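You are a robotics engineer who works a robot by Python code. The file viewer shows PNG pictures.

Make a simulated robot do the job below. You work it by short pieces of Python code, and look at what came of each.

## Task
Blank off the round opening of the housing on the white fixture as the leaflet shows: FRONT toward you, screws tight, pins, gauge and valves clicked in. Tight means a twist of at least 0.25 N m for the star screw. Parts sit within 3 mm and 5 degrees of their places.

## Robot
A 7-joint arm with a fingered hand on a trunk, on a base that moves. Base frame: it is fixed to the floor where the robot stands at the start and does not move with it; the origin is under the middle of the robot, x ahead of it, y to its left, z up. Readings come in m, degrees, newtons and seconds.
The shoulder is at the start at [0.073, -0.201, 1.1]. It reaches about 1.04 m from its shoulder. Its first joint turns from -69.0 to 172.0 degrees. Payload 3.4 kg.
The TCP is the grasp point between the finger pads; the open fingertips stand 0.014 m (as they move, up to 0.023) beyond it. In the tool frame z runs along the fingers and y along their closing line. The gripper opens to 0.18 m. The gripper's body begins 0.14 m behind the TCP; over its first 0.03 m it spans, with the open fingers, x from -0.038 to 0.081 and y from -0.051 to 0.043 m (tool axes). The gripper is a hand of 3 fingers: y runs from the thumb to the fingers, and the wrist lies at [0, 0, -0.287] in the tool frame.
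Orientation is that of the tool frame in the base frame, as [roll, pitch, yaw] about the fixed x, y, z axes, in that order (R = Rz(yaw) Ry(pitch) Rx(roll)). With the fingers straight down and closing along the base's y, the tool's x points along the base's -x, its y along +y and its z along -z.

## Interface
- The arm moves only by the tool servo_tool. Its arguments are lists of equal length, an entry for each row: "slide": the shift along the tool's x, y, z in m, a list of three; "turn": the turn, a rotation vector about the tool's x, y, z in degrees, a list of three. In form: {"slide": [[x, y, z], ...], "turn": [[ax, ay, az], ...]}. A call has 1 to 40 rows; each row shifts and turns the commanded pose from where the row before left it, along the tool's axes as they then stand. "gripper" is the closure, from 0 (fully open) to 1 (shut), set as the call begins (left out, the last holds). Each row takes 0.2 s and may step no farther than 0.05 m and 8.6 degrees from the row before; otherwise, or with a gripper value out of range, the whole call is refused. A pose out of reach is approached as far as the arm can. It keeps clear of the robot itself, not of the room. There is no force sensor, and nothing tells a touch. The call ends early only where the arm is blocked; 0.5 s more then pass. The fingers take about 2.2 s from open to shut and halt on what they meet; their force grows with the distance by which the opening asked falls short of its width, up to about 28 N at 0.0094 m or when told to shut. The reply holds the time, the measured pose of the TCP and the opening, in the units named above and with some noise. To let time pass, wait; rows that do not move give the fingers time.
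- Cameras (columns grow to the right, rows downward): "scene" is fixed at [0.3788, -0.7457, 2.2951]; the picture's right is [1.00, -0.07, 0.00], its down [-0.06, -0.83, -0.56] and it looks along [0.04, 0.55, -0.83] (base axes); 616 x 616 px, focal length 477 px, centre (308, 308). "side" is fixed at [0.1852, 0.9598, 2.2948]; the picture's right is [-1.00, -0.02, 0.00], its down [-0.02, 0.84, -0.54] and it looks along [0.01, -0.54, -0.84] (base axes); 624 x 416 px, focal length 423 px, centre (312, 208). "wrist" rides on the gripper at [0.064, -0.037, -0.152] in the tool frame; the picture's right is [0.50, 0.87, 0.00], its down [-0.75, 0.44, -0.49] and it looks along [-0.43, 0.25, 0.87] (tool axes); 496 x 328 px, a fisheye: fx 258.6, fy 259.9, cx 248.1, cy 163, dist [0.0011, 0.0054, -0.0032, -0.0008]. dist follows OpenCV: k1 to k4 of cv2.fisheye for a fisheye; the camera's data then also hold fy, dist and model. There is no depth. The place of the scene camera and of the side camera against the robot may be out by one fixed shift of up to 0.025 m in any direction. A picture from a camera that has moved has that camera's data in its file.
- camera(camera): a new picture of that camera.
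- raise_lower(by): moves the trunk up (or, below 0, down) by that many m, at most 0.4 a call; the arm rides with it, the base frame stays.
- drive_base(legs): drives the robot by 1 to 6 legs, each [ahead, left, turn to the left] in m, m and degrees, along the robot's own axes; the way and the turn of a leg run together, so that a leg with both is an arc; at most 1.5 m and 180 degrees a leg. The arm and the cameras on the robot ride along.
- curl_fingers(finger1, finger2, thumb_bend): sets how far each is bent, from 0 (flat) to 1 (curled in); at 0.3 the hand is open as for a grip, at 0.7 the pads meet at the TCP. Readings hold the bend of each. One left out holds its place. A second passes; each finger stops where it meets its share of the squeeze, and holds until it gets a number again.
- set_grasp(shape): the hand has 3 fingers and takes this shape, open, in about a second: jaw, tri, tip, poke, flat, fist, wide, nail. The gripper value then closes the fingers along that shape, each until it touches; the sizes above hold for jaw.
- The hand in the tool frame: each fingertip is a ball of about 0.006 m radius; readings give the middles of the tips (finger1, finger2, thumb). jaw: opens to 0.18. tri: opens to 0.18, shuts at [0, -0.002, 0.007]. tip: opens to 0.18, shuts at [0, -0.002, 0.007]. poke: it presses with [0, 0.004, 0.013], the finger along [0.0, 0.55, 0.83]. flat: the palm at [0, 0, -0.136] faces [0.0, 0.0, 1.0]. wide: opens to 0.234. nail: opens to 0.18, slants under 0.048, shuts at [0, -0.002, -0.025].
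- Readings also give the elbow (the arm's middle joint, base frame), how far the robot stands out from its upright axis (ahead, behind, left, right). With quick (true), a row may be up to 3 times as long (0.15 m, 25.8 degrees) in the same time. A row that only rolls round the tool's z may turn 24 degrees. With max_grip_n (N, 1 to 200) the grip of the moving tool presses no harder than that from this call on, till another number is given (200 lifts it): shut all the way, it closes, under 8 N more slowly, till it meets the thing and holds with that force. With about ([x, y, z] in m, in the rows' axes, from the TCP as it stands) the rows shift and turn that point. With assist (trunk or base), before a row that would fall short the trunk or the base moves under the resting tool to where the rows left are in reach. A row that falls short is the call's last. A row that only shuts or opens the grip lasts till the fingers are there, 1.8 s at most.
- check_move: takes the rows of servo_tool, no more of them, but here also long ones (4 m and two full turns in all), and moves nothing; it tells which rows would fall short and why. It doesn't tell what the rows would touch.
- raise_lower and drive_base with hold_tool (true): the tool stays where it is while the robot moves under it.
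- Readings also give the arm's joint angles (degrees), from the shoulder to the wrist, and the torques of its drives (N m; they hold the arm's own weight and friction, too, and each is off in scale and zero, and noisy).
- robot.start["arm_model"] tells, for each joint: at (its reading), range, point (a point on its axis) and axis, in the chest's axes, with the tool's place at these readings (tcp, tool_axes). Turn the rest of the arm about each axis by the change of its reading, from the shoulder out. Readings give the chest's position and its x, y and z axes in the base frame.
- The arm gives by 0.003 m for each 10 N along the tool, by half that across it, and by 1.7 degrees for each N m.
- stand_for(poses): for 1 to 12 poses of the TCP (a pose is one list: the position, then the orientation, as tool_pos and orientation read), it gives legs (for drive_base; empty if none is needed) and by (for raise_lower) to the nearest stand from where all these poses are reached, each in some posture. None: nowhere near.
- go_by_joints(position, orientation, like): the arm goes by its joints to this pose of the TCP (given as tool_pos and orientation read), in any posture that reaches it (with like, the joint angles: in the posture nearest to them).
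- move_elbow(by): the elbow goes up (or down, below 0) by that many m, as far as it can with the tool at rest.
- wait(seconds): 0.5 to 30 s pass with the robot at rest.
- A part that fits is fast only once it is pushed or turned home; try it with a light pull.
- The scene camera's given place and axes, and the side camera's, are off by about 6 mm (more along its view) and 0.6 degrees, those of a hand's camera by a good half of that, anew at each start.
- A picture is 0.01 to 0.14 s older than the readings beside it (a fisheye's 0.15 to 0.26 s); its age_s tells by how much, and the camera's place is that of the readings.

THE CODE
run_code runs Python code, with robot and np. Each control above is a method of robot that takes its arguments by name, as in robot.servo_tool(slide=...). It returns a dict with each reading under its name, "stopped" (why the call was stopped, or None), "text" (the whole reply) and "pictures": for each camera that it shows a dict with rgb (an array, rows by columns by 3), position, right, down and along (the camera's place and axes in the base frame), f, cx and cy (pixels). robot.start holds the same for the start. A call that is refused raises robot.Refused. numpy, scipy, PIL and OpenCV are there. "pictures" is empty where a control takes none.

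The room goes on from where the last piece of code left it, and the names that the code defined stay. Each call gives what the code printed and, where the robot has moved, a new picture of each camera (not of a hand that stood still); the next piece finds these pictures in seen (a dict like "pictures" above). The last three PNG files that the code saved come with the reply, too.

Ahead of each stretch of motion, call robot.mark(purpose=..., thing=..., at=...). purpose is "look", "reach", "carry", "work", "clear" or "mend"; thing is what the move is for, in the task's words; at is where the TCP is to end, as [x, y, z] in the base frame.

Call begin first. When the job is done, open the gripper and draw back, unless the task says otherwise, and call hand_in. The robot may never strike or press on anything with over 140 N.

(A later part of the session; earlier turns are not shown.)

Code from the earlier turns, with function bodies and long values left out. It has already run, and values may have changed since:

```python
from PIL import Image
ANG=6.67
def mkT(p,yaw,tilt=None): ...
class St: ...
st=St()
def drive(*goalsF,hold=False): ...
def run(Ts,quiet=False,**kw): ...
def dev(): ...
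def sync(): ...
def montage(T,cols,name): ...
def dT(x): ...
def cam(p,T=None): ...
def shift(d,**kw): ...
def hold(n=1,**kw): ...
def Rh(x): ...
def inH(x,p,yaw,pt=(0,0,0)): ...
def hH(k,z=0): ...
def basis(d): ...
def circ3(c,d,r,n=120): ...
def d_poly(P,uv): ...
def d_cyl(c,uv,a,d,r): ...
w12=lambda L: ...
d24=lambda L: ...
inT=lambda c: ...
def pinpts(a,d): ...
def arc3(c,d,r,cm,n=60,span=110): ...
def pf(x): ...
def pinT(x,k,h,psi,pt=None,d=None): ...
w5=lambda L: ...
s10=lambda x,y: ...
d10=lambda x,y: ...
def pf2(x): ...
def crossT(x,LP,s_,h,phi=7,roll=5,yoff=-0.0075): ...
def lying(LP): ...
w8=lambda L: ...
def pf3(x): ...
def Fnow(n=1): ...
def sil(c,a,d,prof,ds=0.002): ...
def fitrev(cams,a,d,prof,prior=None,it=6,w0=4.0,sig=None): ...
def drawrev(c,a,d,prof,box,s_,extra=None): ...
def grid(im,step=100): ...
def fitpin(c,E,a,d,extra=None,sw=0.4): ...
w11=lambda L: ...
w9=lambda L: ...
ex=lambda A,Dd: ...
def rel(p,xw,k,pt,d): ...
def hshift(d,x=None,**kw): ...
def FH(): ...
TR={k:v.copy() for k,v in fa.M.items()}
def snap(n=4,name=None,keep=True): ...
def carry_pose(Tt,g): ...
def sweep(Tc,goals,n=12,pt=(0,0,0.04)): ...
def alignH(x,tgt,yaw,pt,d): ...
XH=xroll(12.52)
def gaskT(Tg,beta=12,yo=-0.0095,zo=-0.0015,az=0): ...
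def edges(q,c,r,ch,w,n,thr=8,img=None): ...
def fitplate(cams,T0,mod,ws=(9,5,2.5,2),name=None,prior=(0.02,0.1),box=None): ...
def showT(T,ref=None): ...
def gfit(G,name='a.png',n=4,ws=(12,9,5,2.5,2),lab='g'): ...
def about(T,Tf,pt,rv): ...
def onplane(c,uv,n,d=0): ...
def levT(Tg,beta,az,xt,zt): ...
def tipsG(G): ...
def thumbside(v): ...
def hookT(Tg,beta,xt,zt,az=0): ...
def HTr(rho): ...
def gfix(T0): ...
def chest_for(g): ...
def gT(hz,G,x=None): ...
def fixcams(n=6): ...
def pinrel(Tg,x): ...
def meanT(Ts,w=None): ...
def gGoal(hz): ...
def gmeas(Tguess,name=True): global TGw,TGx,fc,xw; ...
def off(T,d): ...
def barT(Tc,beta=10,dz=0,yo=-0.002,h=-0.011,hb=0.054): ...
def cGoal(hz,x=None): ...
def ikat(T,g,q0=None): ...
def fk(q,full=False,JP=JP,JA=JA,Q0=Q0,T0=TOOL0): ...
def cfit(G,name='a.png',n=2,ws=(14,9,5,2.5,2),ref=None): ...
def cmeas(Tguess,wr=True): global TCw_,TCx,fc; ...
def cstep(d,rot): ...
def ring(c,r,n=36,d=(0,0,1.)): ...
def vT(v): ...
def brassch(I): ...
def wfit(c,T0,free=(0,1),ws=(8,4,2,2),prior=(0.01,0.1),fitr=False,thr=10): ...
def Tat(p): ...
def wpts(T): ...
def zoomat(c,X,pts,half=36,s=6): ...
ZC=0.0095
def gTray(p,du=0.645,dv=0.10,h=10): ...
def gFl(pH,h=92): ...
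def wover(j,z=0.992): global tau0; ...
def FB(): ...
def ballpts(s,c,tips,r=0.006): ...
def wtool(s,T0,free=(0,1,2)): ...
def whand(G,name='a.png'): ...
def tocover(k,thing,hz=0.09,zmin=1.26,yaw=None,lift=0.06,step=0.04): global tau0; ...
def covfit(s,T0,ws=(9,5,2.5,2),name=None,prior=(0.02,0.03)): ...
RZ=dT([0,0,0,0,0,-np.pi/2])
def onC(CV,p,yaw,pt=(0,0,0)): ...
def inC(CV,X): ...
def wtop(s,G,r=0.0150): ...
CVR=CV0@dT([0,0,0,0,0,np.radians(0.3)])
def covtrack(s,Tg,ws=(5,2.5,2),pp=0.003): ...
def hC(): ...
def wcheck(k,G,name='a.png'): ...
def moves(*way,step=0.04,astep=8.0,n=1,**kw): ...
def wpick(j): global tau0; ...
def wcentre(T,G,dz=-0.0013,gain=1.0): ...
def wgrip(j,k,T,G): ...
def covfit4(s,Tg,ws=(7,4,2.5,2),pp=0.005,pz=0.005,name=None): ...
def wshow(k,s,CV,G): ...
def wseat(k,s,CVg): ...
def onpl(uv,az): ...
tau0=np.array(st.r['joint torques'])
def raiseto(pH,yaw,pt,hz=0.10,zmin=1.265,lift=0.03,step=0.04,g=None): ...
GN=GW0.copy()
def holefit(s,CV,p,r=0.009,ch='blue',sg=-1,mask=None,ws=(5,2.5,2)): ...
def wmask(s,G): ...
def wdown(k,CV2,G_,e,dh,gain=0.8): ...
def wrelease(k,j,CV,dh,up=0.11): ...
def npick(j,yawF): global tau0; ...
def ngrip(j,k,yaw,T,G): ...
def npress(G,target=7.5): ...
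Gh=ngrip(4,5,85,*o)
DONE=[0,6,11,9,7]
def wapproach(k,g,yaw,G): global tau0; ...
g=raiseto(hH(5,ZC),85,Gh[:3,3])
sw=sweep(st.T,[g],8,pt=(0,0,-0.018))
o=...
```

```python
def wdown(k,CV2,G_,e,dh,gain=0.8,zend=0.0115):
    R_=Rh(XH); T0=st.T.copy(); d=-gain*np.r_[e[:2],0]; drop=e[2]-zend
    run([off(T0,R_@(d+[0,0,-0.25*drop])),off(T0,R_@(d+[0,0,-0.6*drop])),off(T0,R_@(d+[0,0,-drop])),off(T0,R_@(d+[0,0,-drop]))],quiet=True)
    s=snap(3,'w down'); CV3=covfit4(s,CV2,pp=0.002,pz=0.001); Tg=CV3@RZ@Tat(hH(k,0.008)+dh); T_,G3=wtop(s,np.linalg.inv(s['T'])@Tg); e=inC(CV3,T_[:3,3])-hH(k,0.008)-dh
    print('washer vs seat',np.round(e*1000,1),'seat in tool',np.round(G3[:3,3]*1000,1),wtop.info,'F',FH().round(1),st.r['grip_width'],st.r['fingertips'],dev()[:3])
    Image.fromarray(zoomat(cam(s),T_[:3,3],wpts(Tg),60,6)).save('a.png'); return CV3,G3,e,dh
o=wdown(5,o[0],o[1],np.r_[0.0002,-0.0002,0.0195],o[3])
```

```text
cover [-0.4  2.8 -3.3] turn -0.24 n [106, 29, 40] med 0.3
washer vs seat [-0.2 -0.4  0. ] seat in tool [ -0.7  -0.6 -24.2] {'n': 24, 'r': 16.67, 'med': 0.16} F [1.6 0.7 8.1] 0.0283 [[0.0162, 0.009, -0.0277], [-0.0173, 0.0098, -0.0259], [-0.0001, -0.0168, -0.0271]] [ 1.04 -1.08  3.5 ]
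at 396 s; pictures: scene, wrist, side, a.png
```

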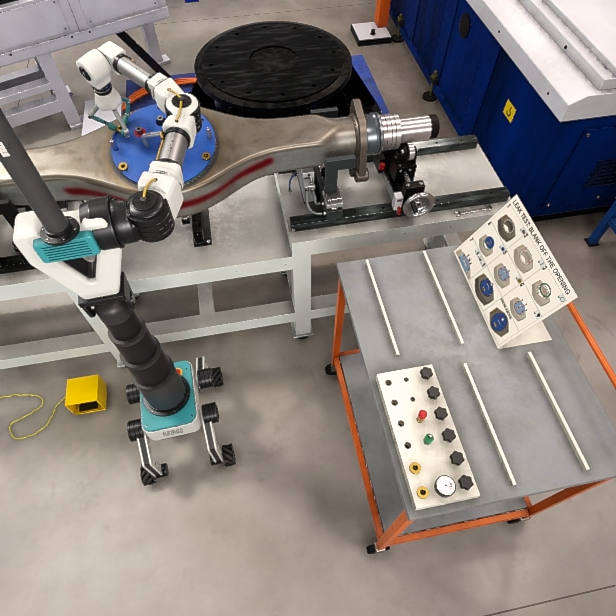

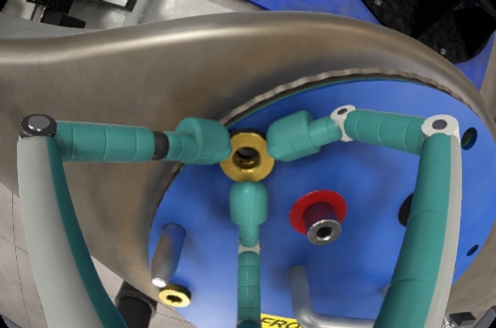

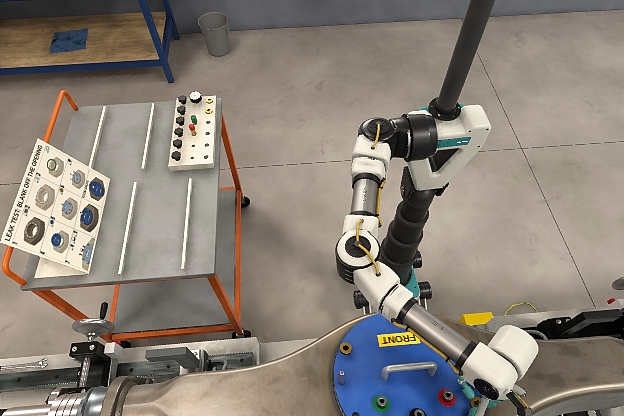

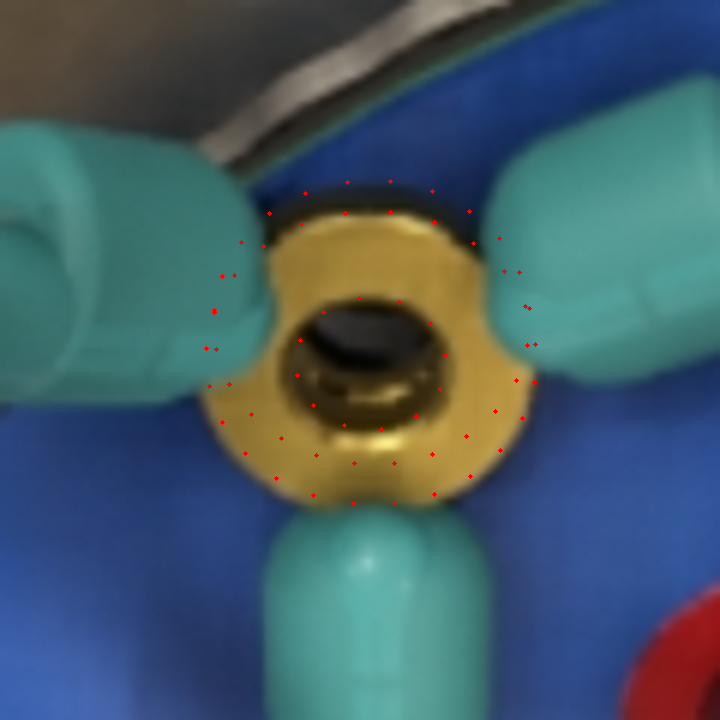

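```python
ok=wrelease(5,4,o[0],o[3]); print(ok); o=None
if ok:
    DONE.append(5); o=npick(5,30)
```

```text
cover [-0.8  2.   2. ] turn -0.27 n [104, 17, 40] med 0.33
washer vs seat [-0.  -0.5  0. ] {'n': 54, 'r': 16.38, 'med': 0.25} top in tool [ -1.1   0.6 -24.7] [-0.6  0.7 -1.8]
True
base F [-0.0514 -1.1377] 6.93 None
washer vs map [1.6 1.8 1. ] in tool [  1.9  -1.1 -16.8] {'n': 60, 'med': 0.12, 'r': 15.5, 'h': 7.5}
z 0.9101760378860226 in tool [ -0.6   0.5 -30.3] {'n': 57, 'med': 0.1, 'r': 15.5, 'h': 7.5} F [-0.9 -1.1  4.8] [[0.0244, 0.0143, -0.0252], [-0.0233, 0.0133, -0.0252], [-0.0005, -0.027, -0.0262]]
at 407 s; pictures: scene, wrist, side, b.png, a.png
```

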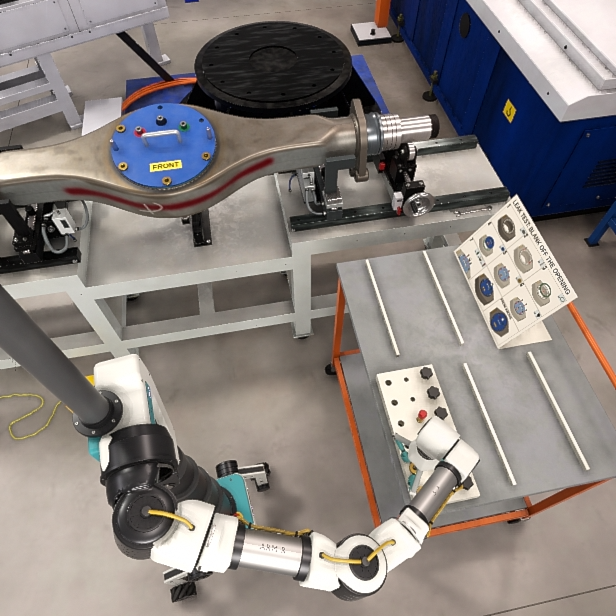

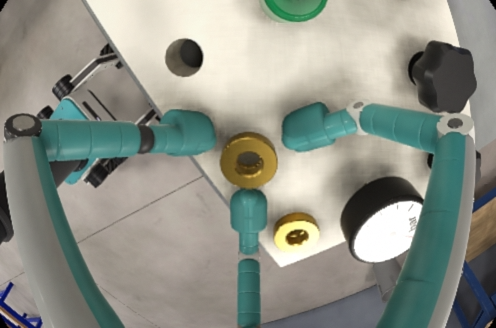

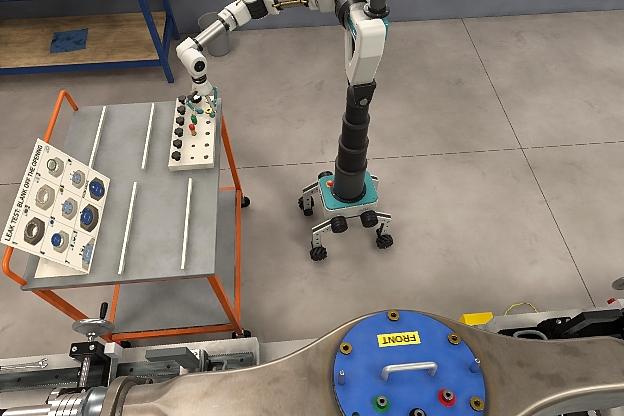

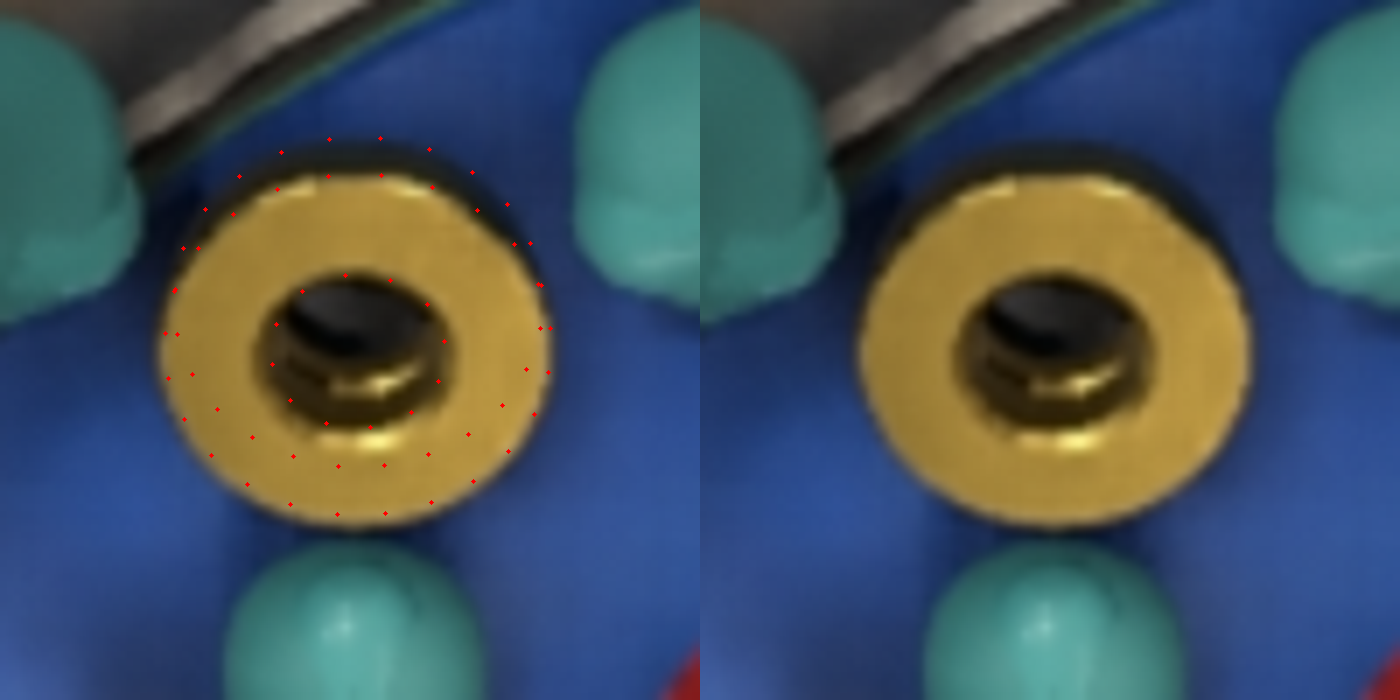

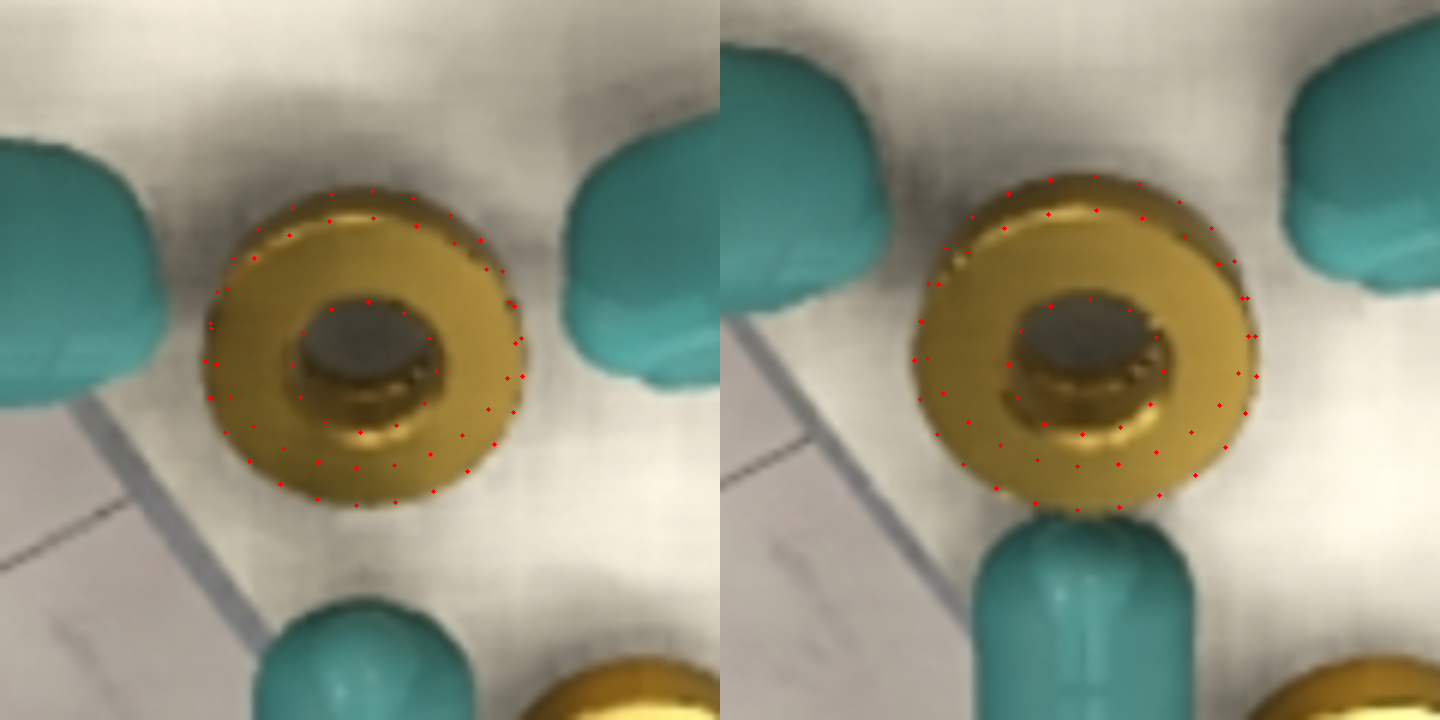

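```python
npress(o[1]); Gh=ngrip(5,3,115,*o); o=None
if Gh is not None and wfit.info['med']<0.2 and Gh[2,3]<-0.0292:
    g=raiseto(hH(3,ZC),115,Gh[:3,3]); print(st.r['grip_width'],st.r['fingertips']); sw=sweep(st.T,[g],8,pt=(0,0,-0.018)); print(np.round(sw[-4:],2))
    if st.r['grip_width']>0.0282 and sw[:,3].max()<-0.28: o=wapproach(3,g,115,Gh)
```

```text
press [-1.1 -1.2  8.7]
shut 0.0292 [[0.018, 0.0096, -0.0256], [-0.0187, 0.0106, -0.0249], [-0.0006, -0.019, -0.0254]] [-0.6  0.8  7.1]
lifted 0.0287 [[0.018, 0.0096, -0.0256], [-0.0189, 0.0101, -0.025], [-0.0006, -0.019, -0.0254]]
in hand [ -0.4   0.9 -31. ] {'n': 29, 'med': 0.13, 'r': 15.5, 'h': 7.5}
0.0287 [[0.0161, 0.0094, -0.0245], [-0.0189, 0.0101, -0.025], [-0.0006, -0.019, -0.0254]]
[[ 0.49 -0.23  1.3  -0.43  0.36 -0.35]
 [ 0.35 -0.08  1.3  -0.38  0.3  -0.35]
 [ 0.19  0.04  1.3  -0.35  0.23 -0.36]
 [ 0.    0.13  1.3  -0.33  0.15 -0.38]]
base F [-0.1252 -0.6061] 93.23 None
  cover [-0.4 -1.2  1.1] turn 0.08 n [152, 35, 20] med 0.23
top fit [ -0.5   1.2 -31. ] {'n': 33, 'r': 15.64, 'med': 0.29} 0.0287 [[0.0177, 0.0102, -0.025], [-0.0178, 0.011, -0.0242], [-0.0006, -0.019, -0.0254]]
hole vs model [ 0.1 -0.7  0. ] {'n': 38, 'r': np.float64(9.15), 'med': 0.09}
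F [-0.1 -0.  -1.1] 0.0287 [[0.0177, 0.0102, -0.025], [-0.0179, 0.0105, -0.0251], [-0.0006, -0.019, -0.0254]]
  cover [-0.2  0.5  0.2] turn -0.51 n [95, 20] med 0.25
washer - hole [-1.   0.7 18.9] [  0.4   1.  -31. ] {'n': 30, 'r': 16.24, 'med': 0.2}
at 420 s; pictures: scene, wrist, side, b.png, a.png
```

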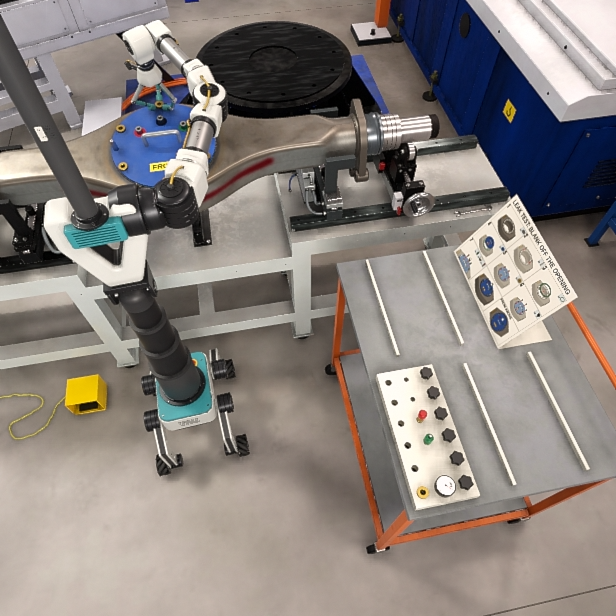

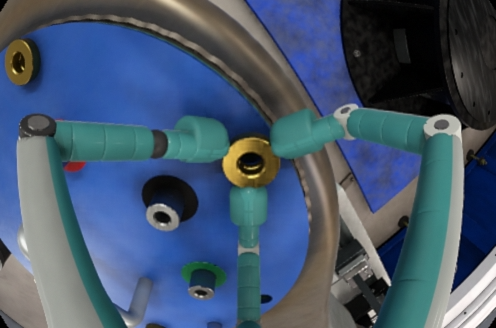

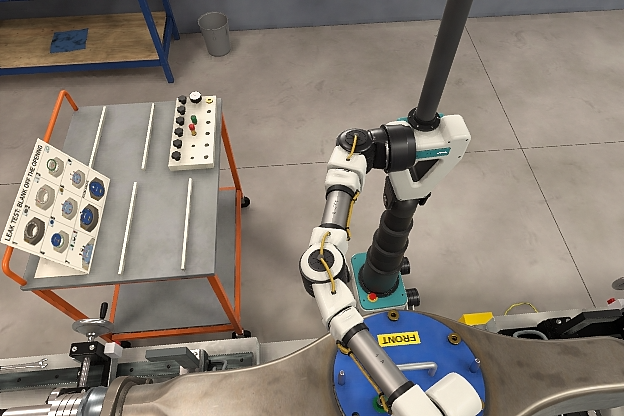

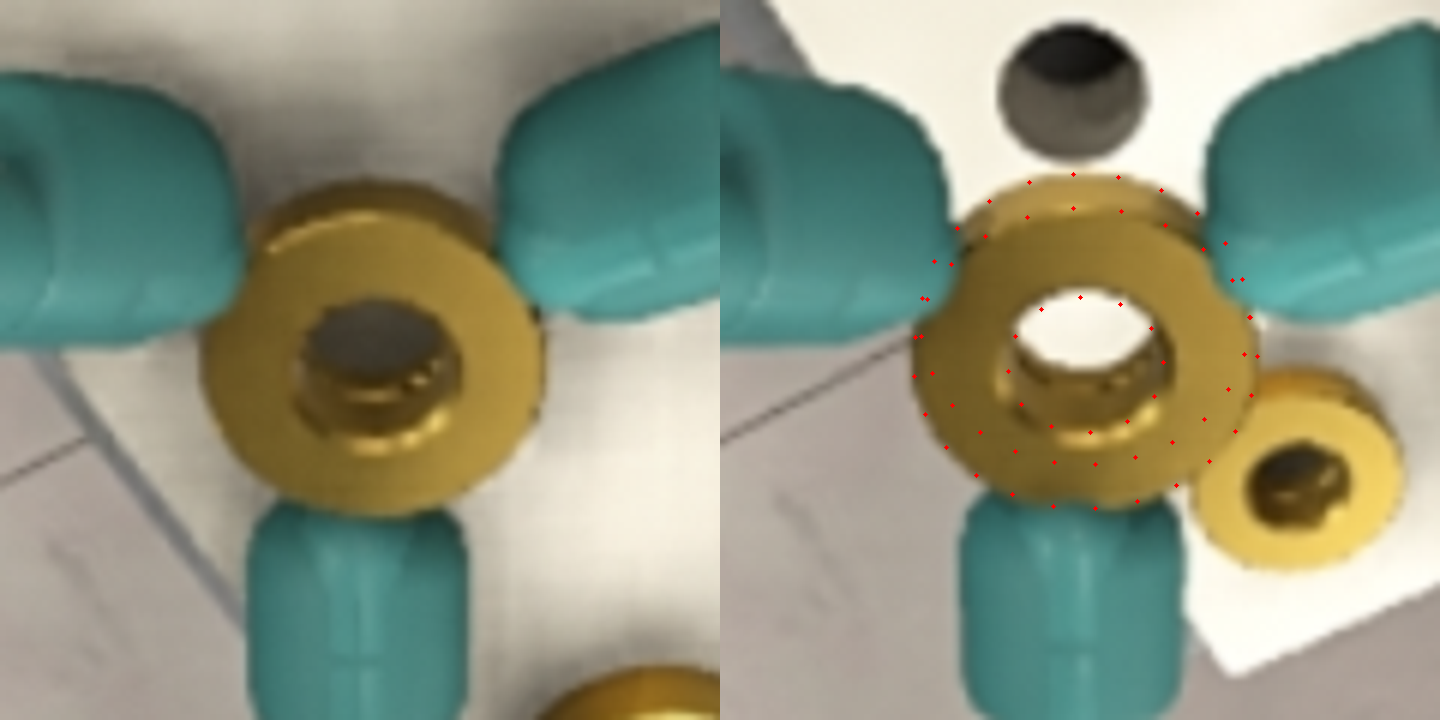

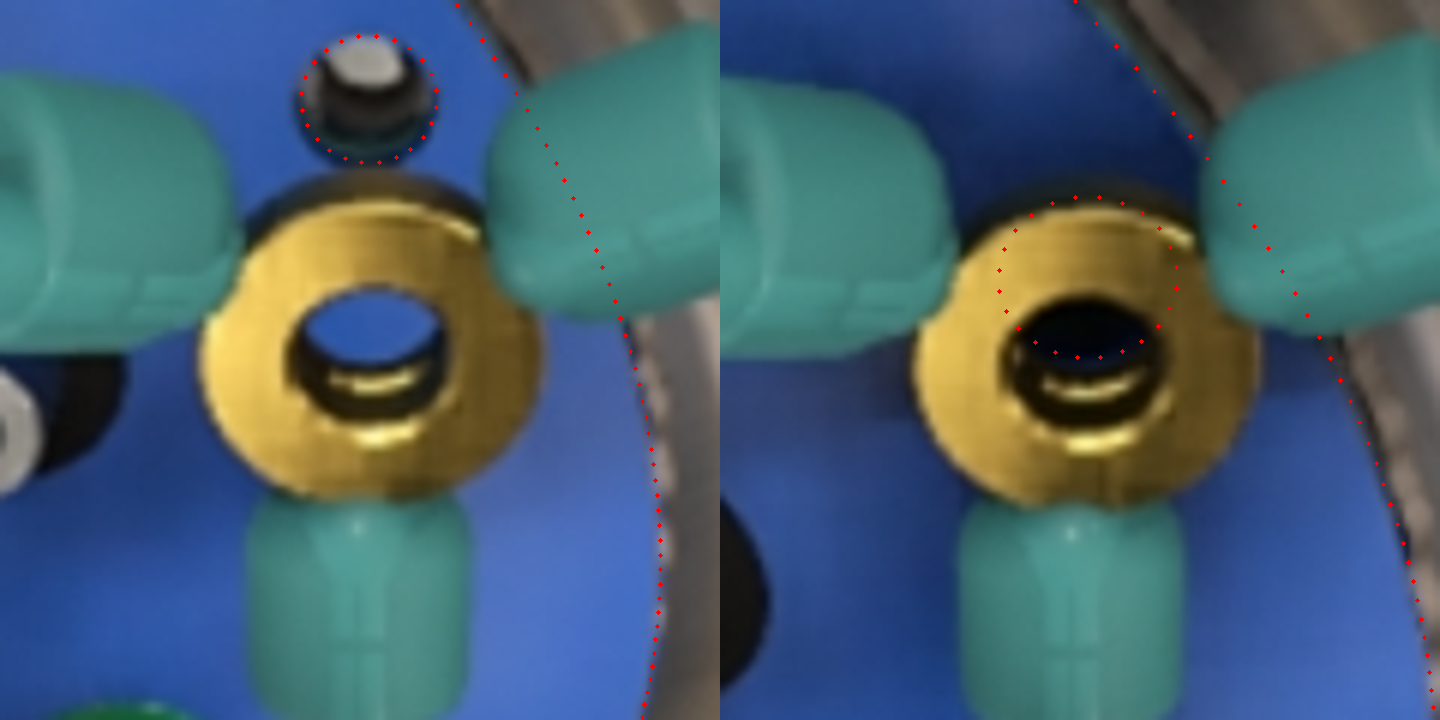

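```python
o=wdown(3,o[0],o[1],np.r_[0.0,0.0007,0.0189],o[3],zend=0.0125)
ok=False
if np.linalg.norm(o[2][:2])<0.002 and np.hypot(*np.array(st.r['fingertips'])[:,:2].T).mean()<0.0195: ok=wrelease(3,5,o[0],o[3])
print(ok)
```

```text
cover [-0.1  1.3 -3.2] turn -0.5 n [96, 20] med 0.29
washer vs seat [-1.7 -1.1  0. ] seat in tool [  0.2  -0.8 -23. ] {'n': 24, 'r': 16.65, 'med': 0.08} F [0.8 1.5 7.4] 0.0277 [[0.0174, 0.0101, -0.0269], [-0.0167, 0.009, -0.0257], [0.0001, -0.0177, -0.0268]] [-0.67 -0.83  3.71]
False
at 422 s; pictures: scene, wrist, side, a.png
```

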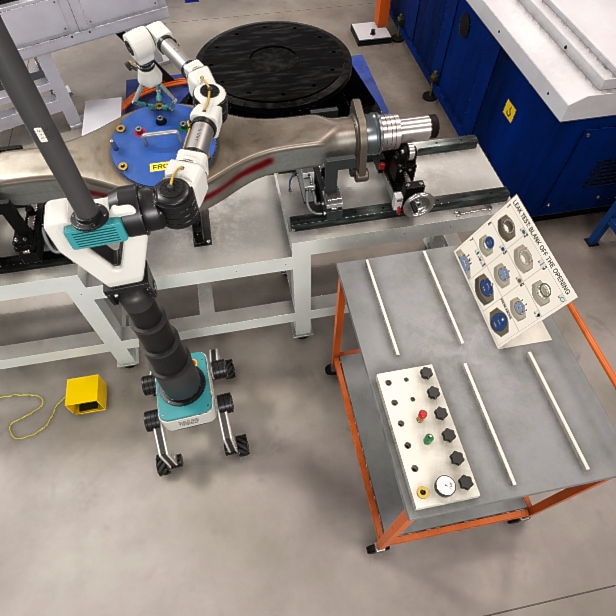

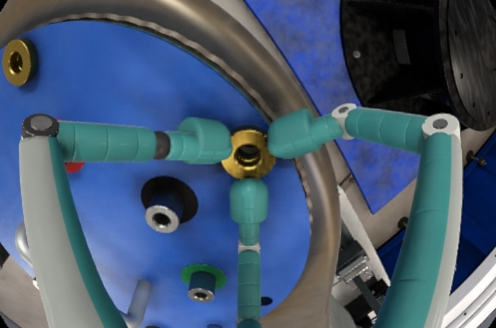

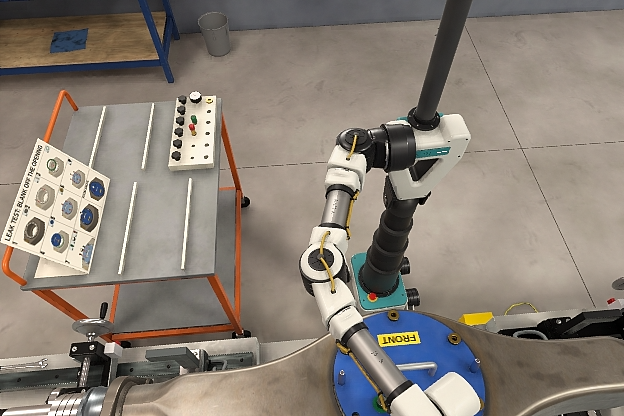

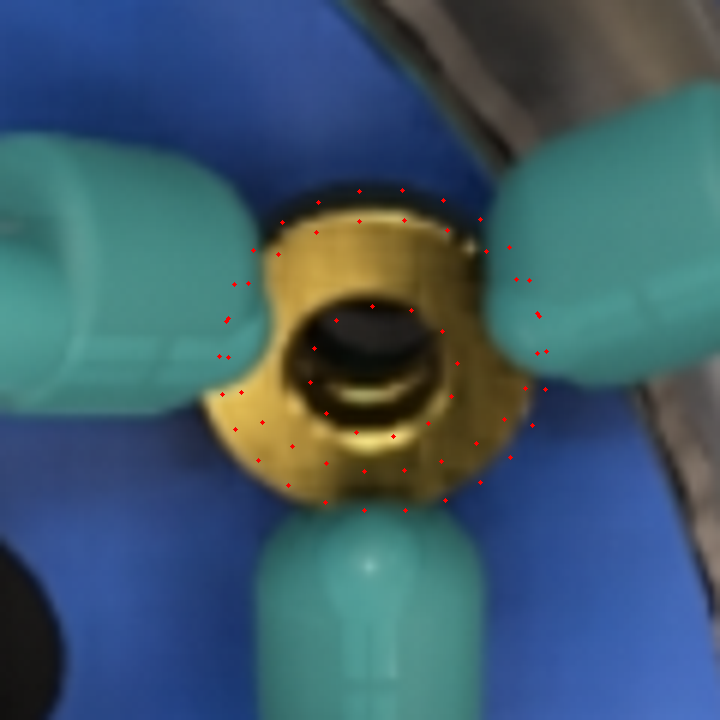

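```python
CVx=o[0]@dT([0,0,0,0,0,np.radians(0.58)]); covfit4.skip=DONE+[3,1]
ok=wrelease(3,5,CVx,o[3]); print(ok); o=None
if ok:
    DONE.append(3); o=npick(6,-22)
```

```text
cover [0.4 2.1 2.1] turn 0.08 n [94] med 0.29
washer vs seat [ 0.3 -1.3 -0. ] {'n': 60, 'r': 16.48, 'med': 0.24} top in tool [  0.6  -1.2 -23.8] [-0.6  0.7 -2.3]
True
base F [-0.05   -1.2113] 8.33 None
washer vs map [ 3.6 -0.8  1.5] in tool [  2.8  -0.1 -17.2] {'n': 60, 'med': 0.1, 'r': 15.5, 'h': 7.5}
z 0.9103941439858074 in tool [ -0.2  -0.2 -30.7] {'n': 60, 'med': 0.12, 'r': 15.5, 'h': 7.5} F [-0.2 -0.2  5.1] [[0.024, 0.0139, -0.0254], [-0.0245, 0.0128, -0.0249], [-0.0001, -0.027, -0.0252]]
at 434 s; pictures: scene, wrist, side, b.png, a.png
```

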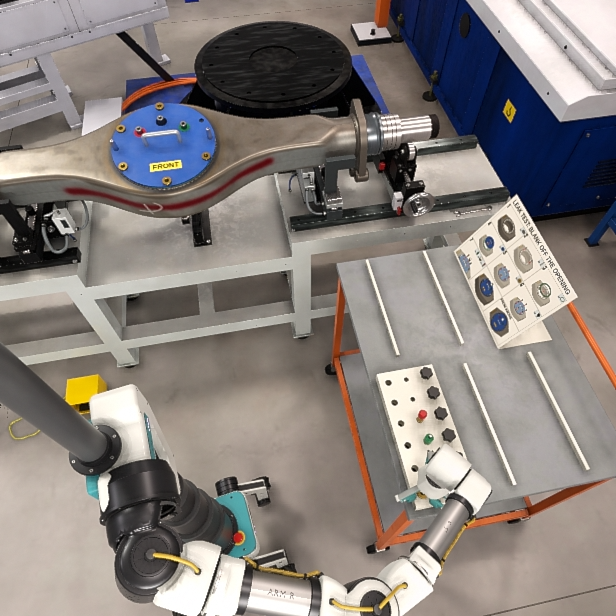

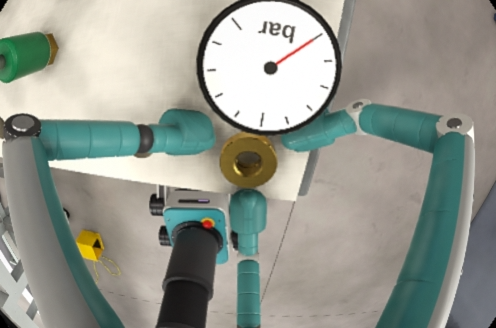

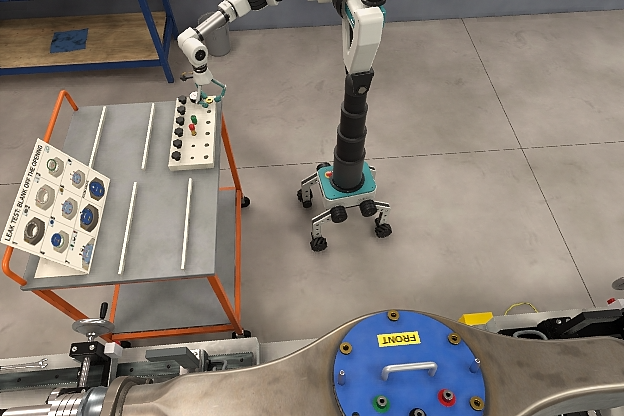

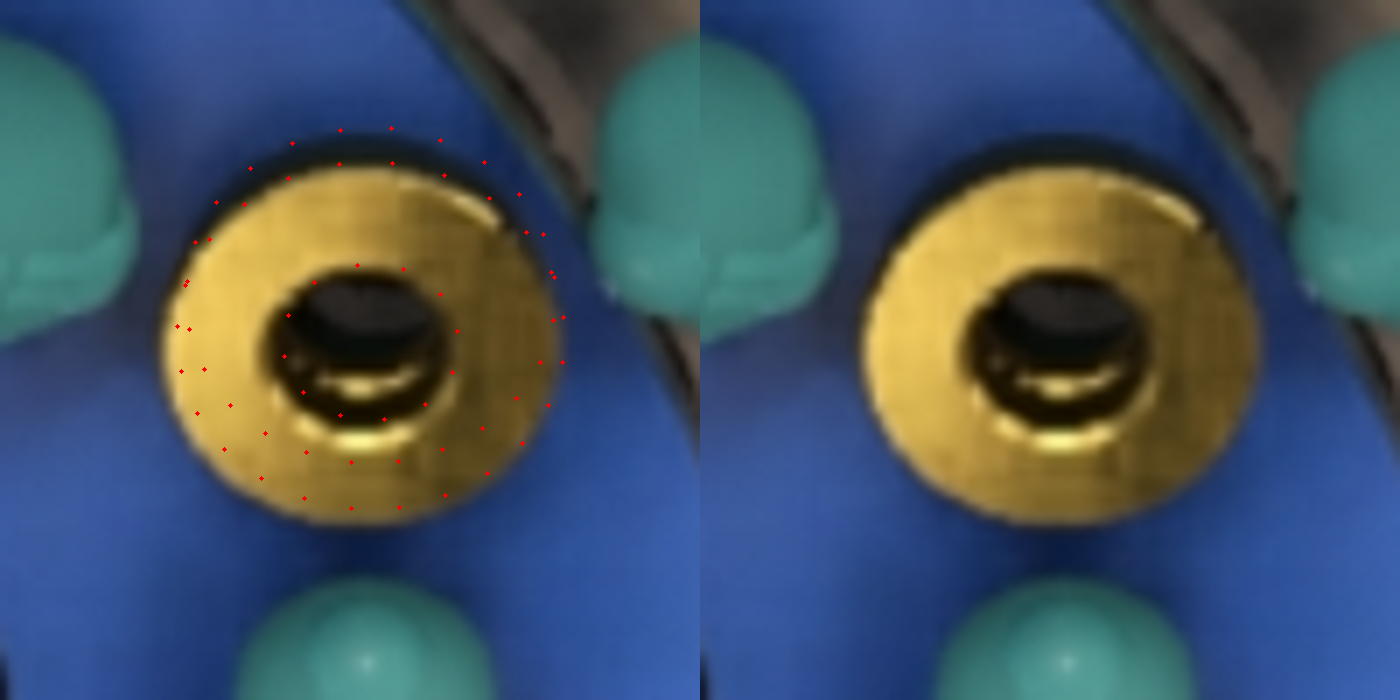

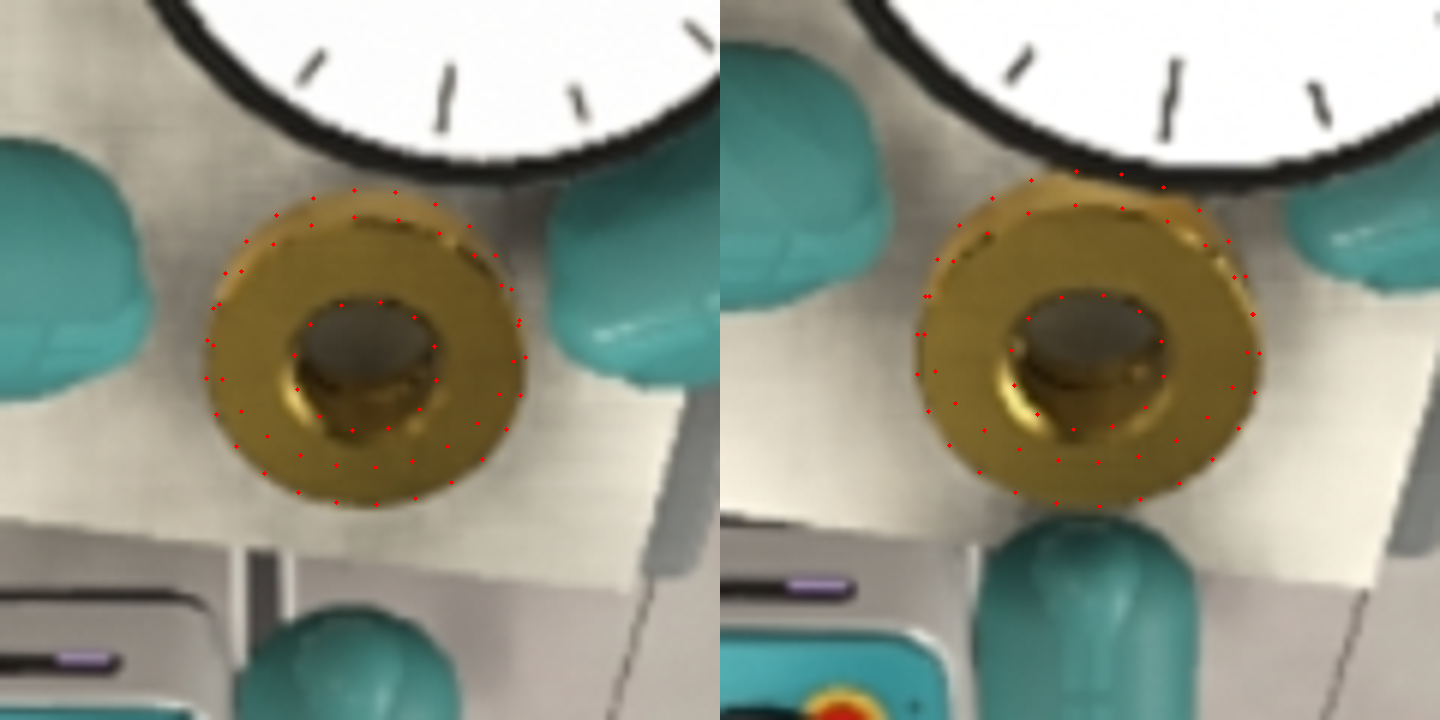

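```python
T0=st.T.copy(); d=T0[:3,:3]@np.r_[-0.0002,-0.0005,0]
run([off(T0,[0,0,0.0035]),off(T0,d+[0,0,0.0035]),off(T0,d+[0,0,0.001]),off(T0,d+[0,0,-0.0015])],gripper=0.803,quiet=True); print(st.r['fingertips'],FB().round(1))
s=snap(3,'at w6'); T,G=wtool(s,o[0]); print(np.round(G[:3,3]*1000,1),wfit.info); Gh=None
if np.linalg.norm(G[:2,3])<0.0015 and 5.5<FB()[2]<12: Gh=ngrip(6,1,35,T,G)
```

```text
[[0.0204, 0.0119, -0.0245], [-0.0195, 0.0123, -0.0248], [-0.0005, -0.0218, -0.0262]] [ 0.1 -1.8  9. ]
[  0.4  -0.1 -31.5] {'n': 44, 'med': 0.11, 'r': 15.5, 'h': 7.5}
shut 0.0298 [[0.0184, 0.0093, -0.0258], [-0.0174, 0.01, -0.0266], [0.0002, -0.0199, -0.0259]] [1.  0.6 7.1]
lifted 0.0294 [[0.0184, 0.0103, -0.0253], [-0.0182, 0.0103, -0.025], [-0.0003, -0.0193, -0.0267]]
in hand [  0.2   0.6 -31. ] {'n': 37, 'med': 0.09, 'r': 15.5, 'h': 7.5}
at 438 s; pictures: scene, wrist, side, b.png
```

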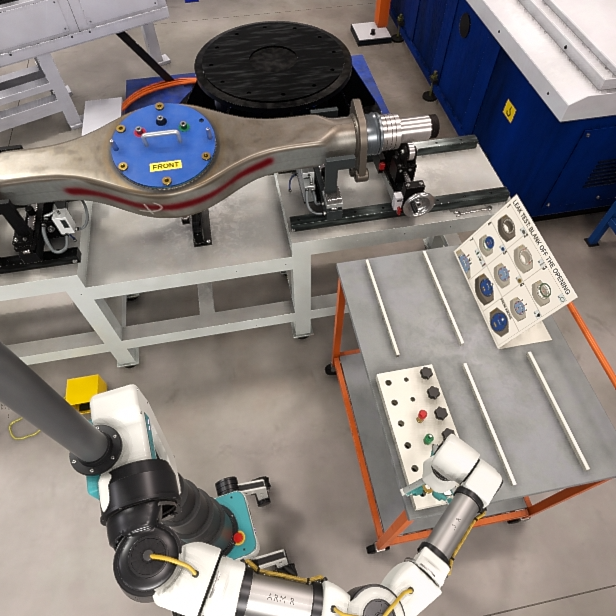

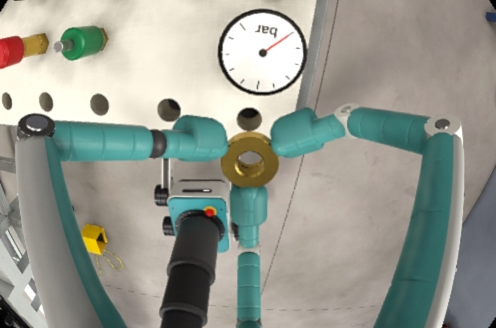

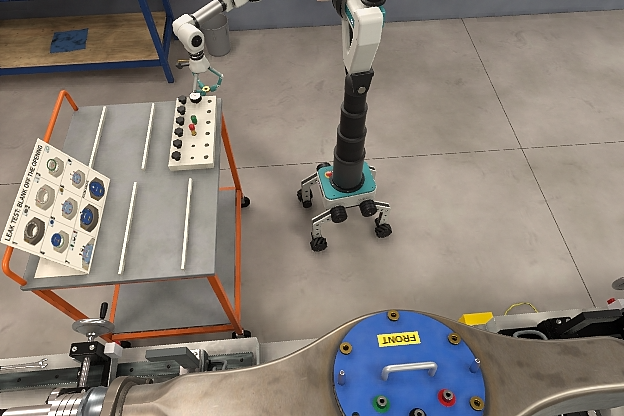

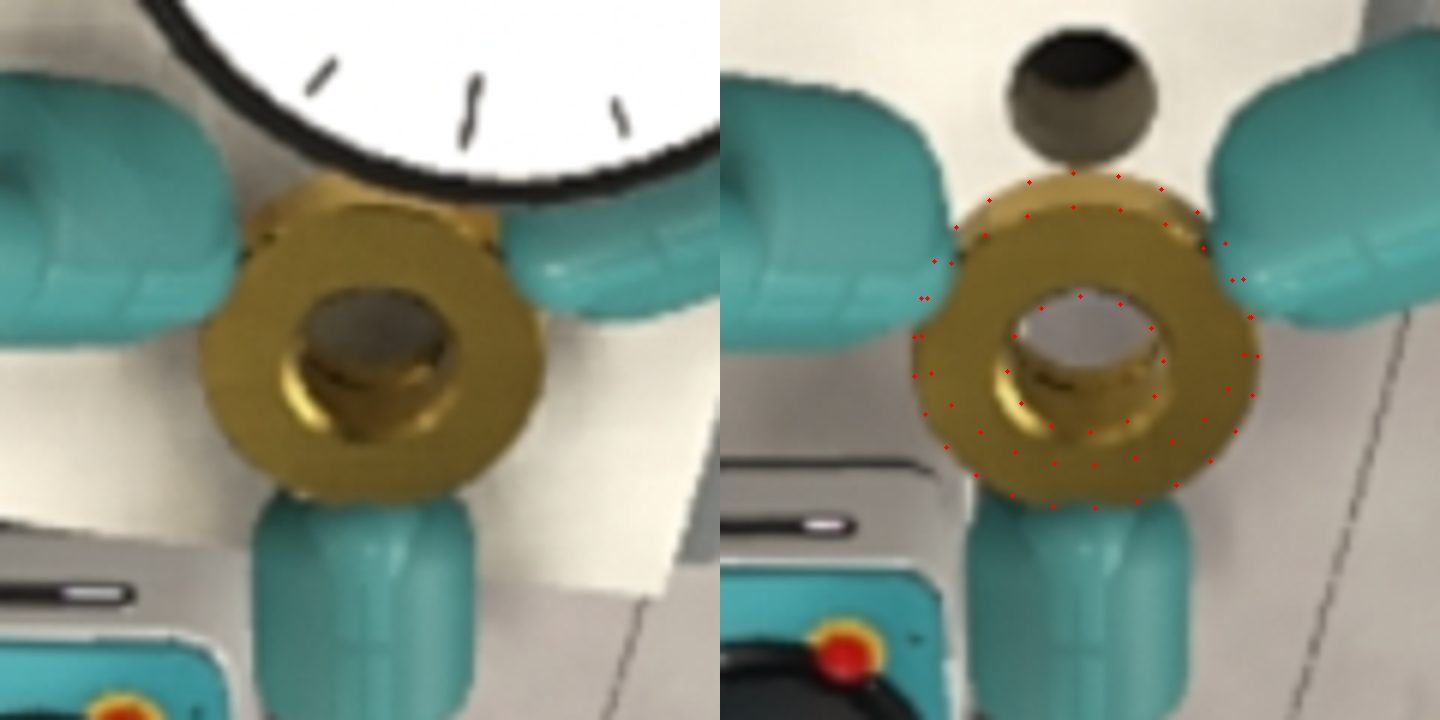

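```python
g=raiseto(hH(1,ZC),35,Gh[:3,3]); print(st.r['grip_width'],st.r['fingertips']); sw=sweep(st.T,[g],8,pt=(0,0,-0.018)); print(np.round(sw,2)); o=None
if st.r['grip_width']>0.0282 and sw[:,3].max()<-0.28 and sw[:,4].max()<0.5: o=wapproach(1,g,35,Gh)
```

```text
0.0289 [[0.0184, 0.0103, -0.0253], [-0.0183, 0.011, -0.0248], [-0.0003, -0.0193, -0.0267]]
[[ 0.69 -1.07  1.28 -0.83  0.34 -0.33]
 [ 0.71 -0.88  1.28 -0.74  0.41 -0.31]
 [ 0.69 -0.69  1.28 -0.65  0.45 -0.29]
 [ 0.64 -0.51  1.28 -0.57  0.47 -0.27]
 [ 0.56 -0.34  1.28 -0.5   0.46 -0.25]
 [ 0.45 -0.19  1.28 -0.45  0.42 -0.24]
 [ 0.31 -0.06  1.28 -0.4   0.36 -0.22]
 [ 0.15  0.05  1.28 -0.36  0.29 -0.23]]
base F [ 0.0372 -0.618 ] 91.23 None
  cover [-1.2  2.   1. ] turn 0.01 n [137, 34] med 0.16
top fit [  1.2   0.  -31. ] {'n': 32, 'r': 16.22, 'med': 0.34} 0.0285 [[0.0184, 0.0103, -0.0253], [-0.0183, 0.011, -0.0248], [-0.0004, -0.019, -0.0263]]
hole vs model [-0.6 -0.7  0. ] {'n': 33, 'r': np.float64(9.12), 'med': 0.12}
F [-0.4 -0.4 -0.9] 0.0285 [[0.0184, 0.0103, -0.0253], [-0.0183, 0.011, -0.0248], [-0.0004, -0.019, -0.0263]]
  cover [-0.2  0.4 -1.3] turn 0.01 n [107] med 0.38
washer - hole [-0.9 -0.8 20.4] [  0.9   0.3 -31. ] {'n': 30, 'r': 16.28, 'med': 0.22}
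at 448 s; pictures: scene, wrist, side, a.png
```

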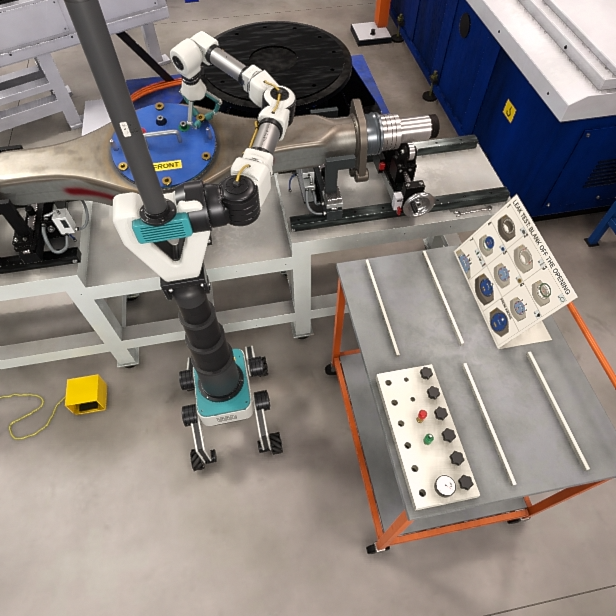

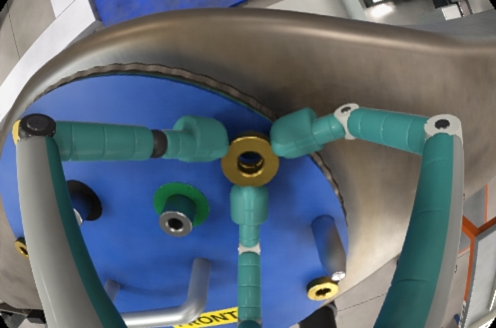

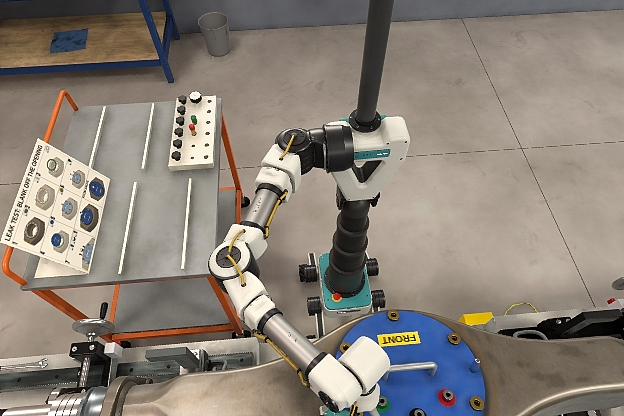

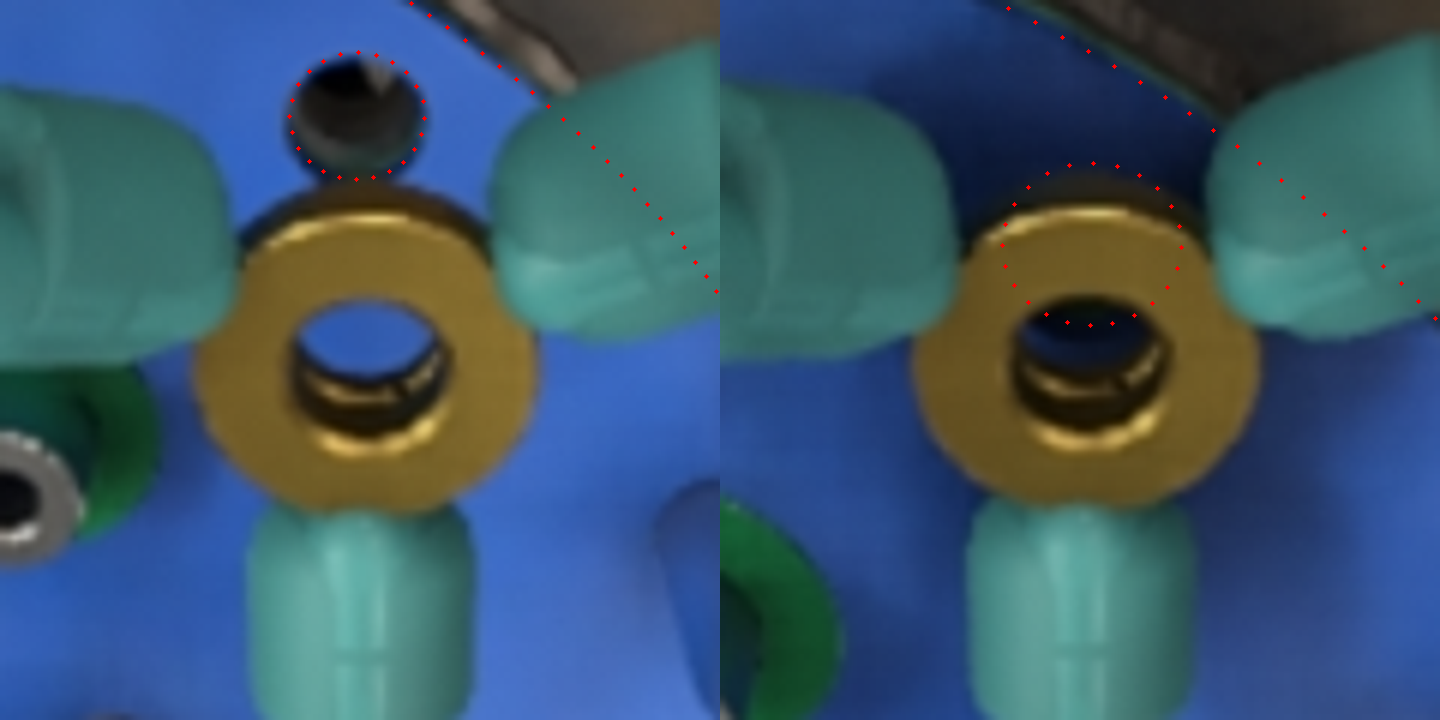

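```python
o=wdown(1,o[0],o[1],np.r_[-0.0007,-0.0005,0.0198],o[3],zend=0.0125)
ok=False
if np.linalg.norm(o[2][:2])<0.002 and np.hypot(*np.array(st.r['fingertips'])[:,:2].T).mean()<0.0197: ok=wrelease(1,6,o[0],o[3])
print(ok)
```

```text
cover [-0.1  0.4 -3. ] turn 0.01 n [99] med 0.37
washer vs seat [-2.2 -0.1  0. ] seat in tool [ -0.4  -1.3 -24.2] {'n': 26, 'r': 17.59, 'med': 0.42} F [0.2 2.  7.6] 0.0282 [[0.0166, 0.0105, -0.0259], [-0.0165, 0.0089, -0.0256], [-0.0001, -0.0179, -0.0267]] [ 0.12 -0.1   3.06]
False
at 450 s; pictures: scene, wrist, side, a.png
```

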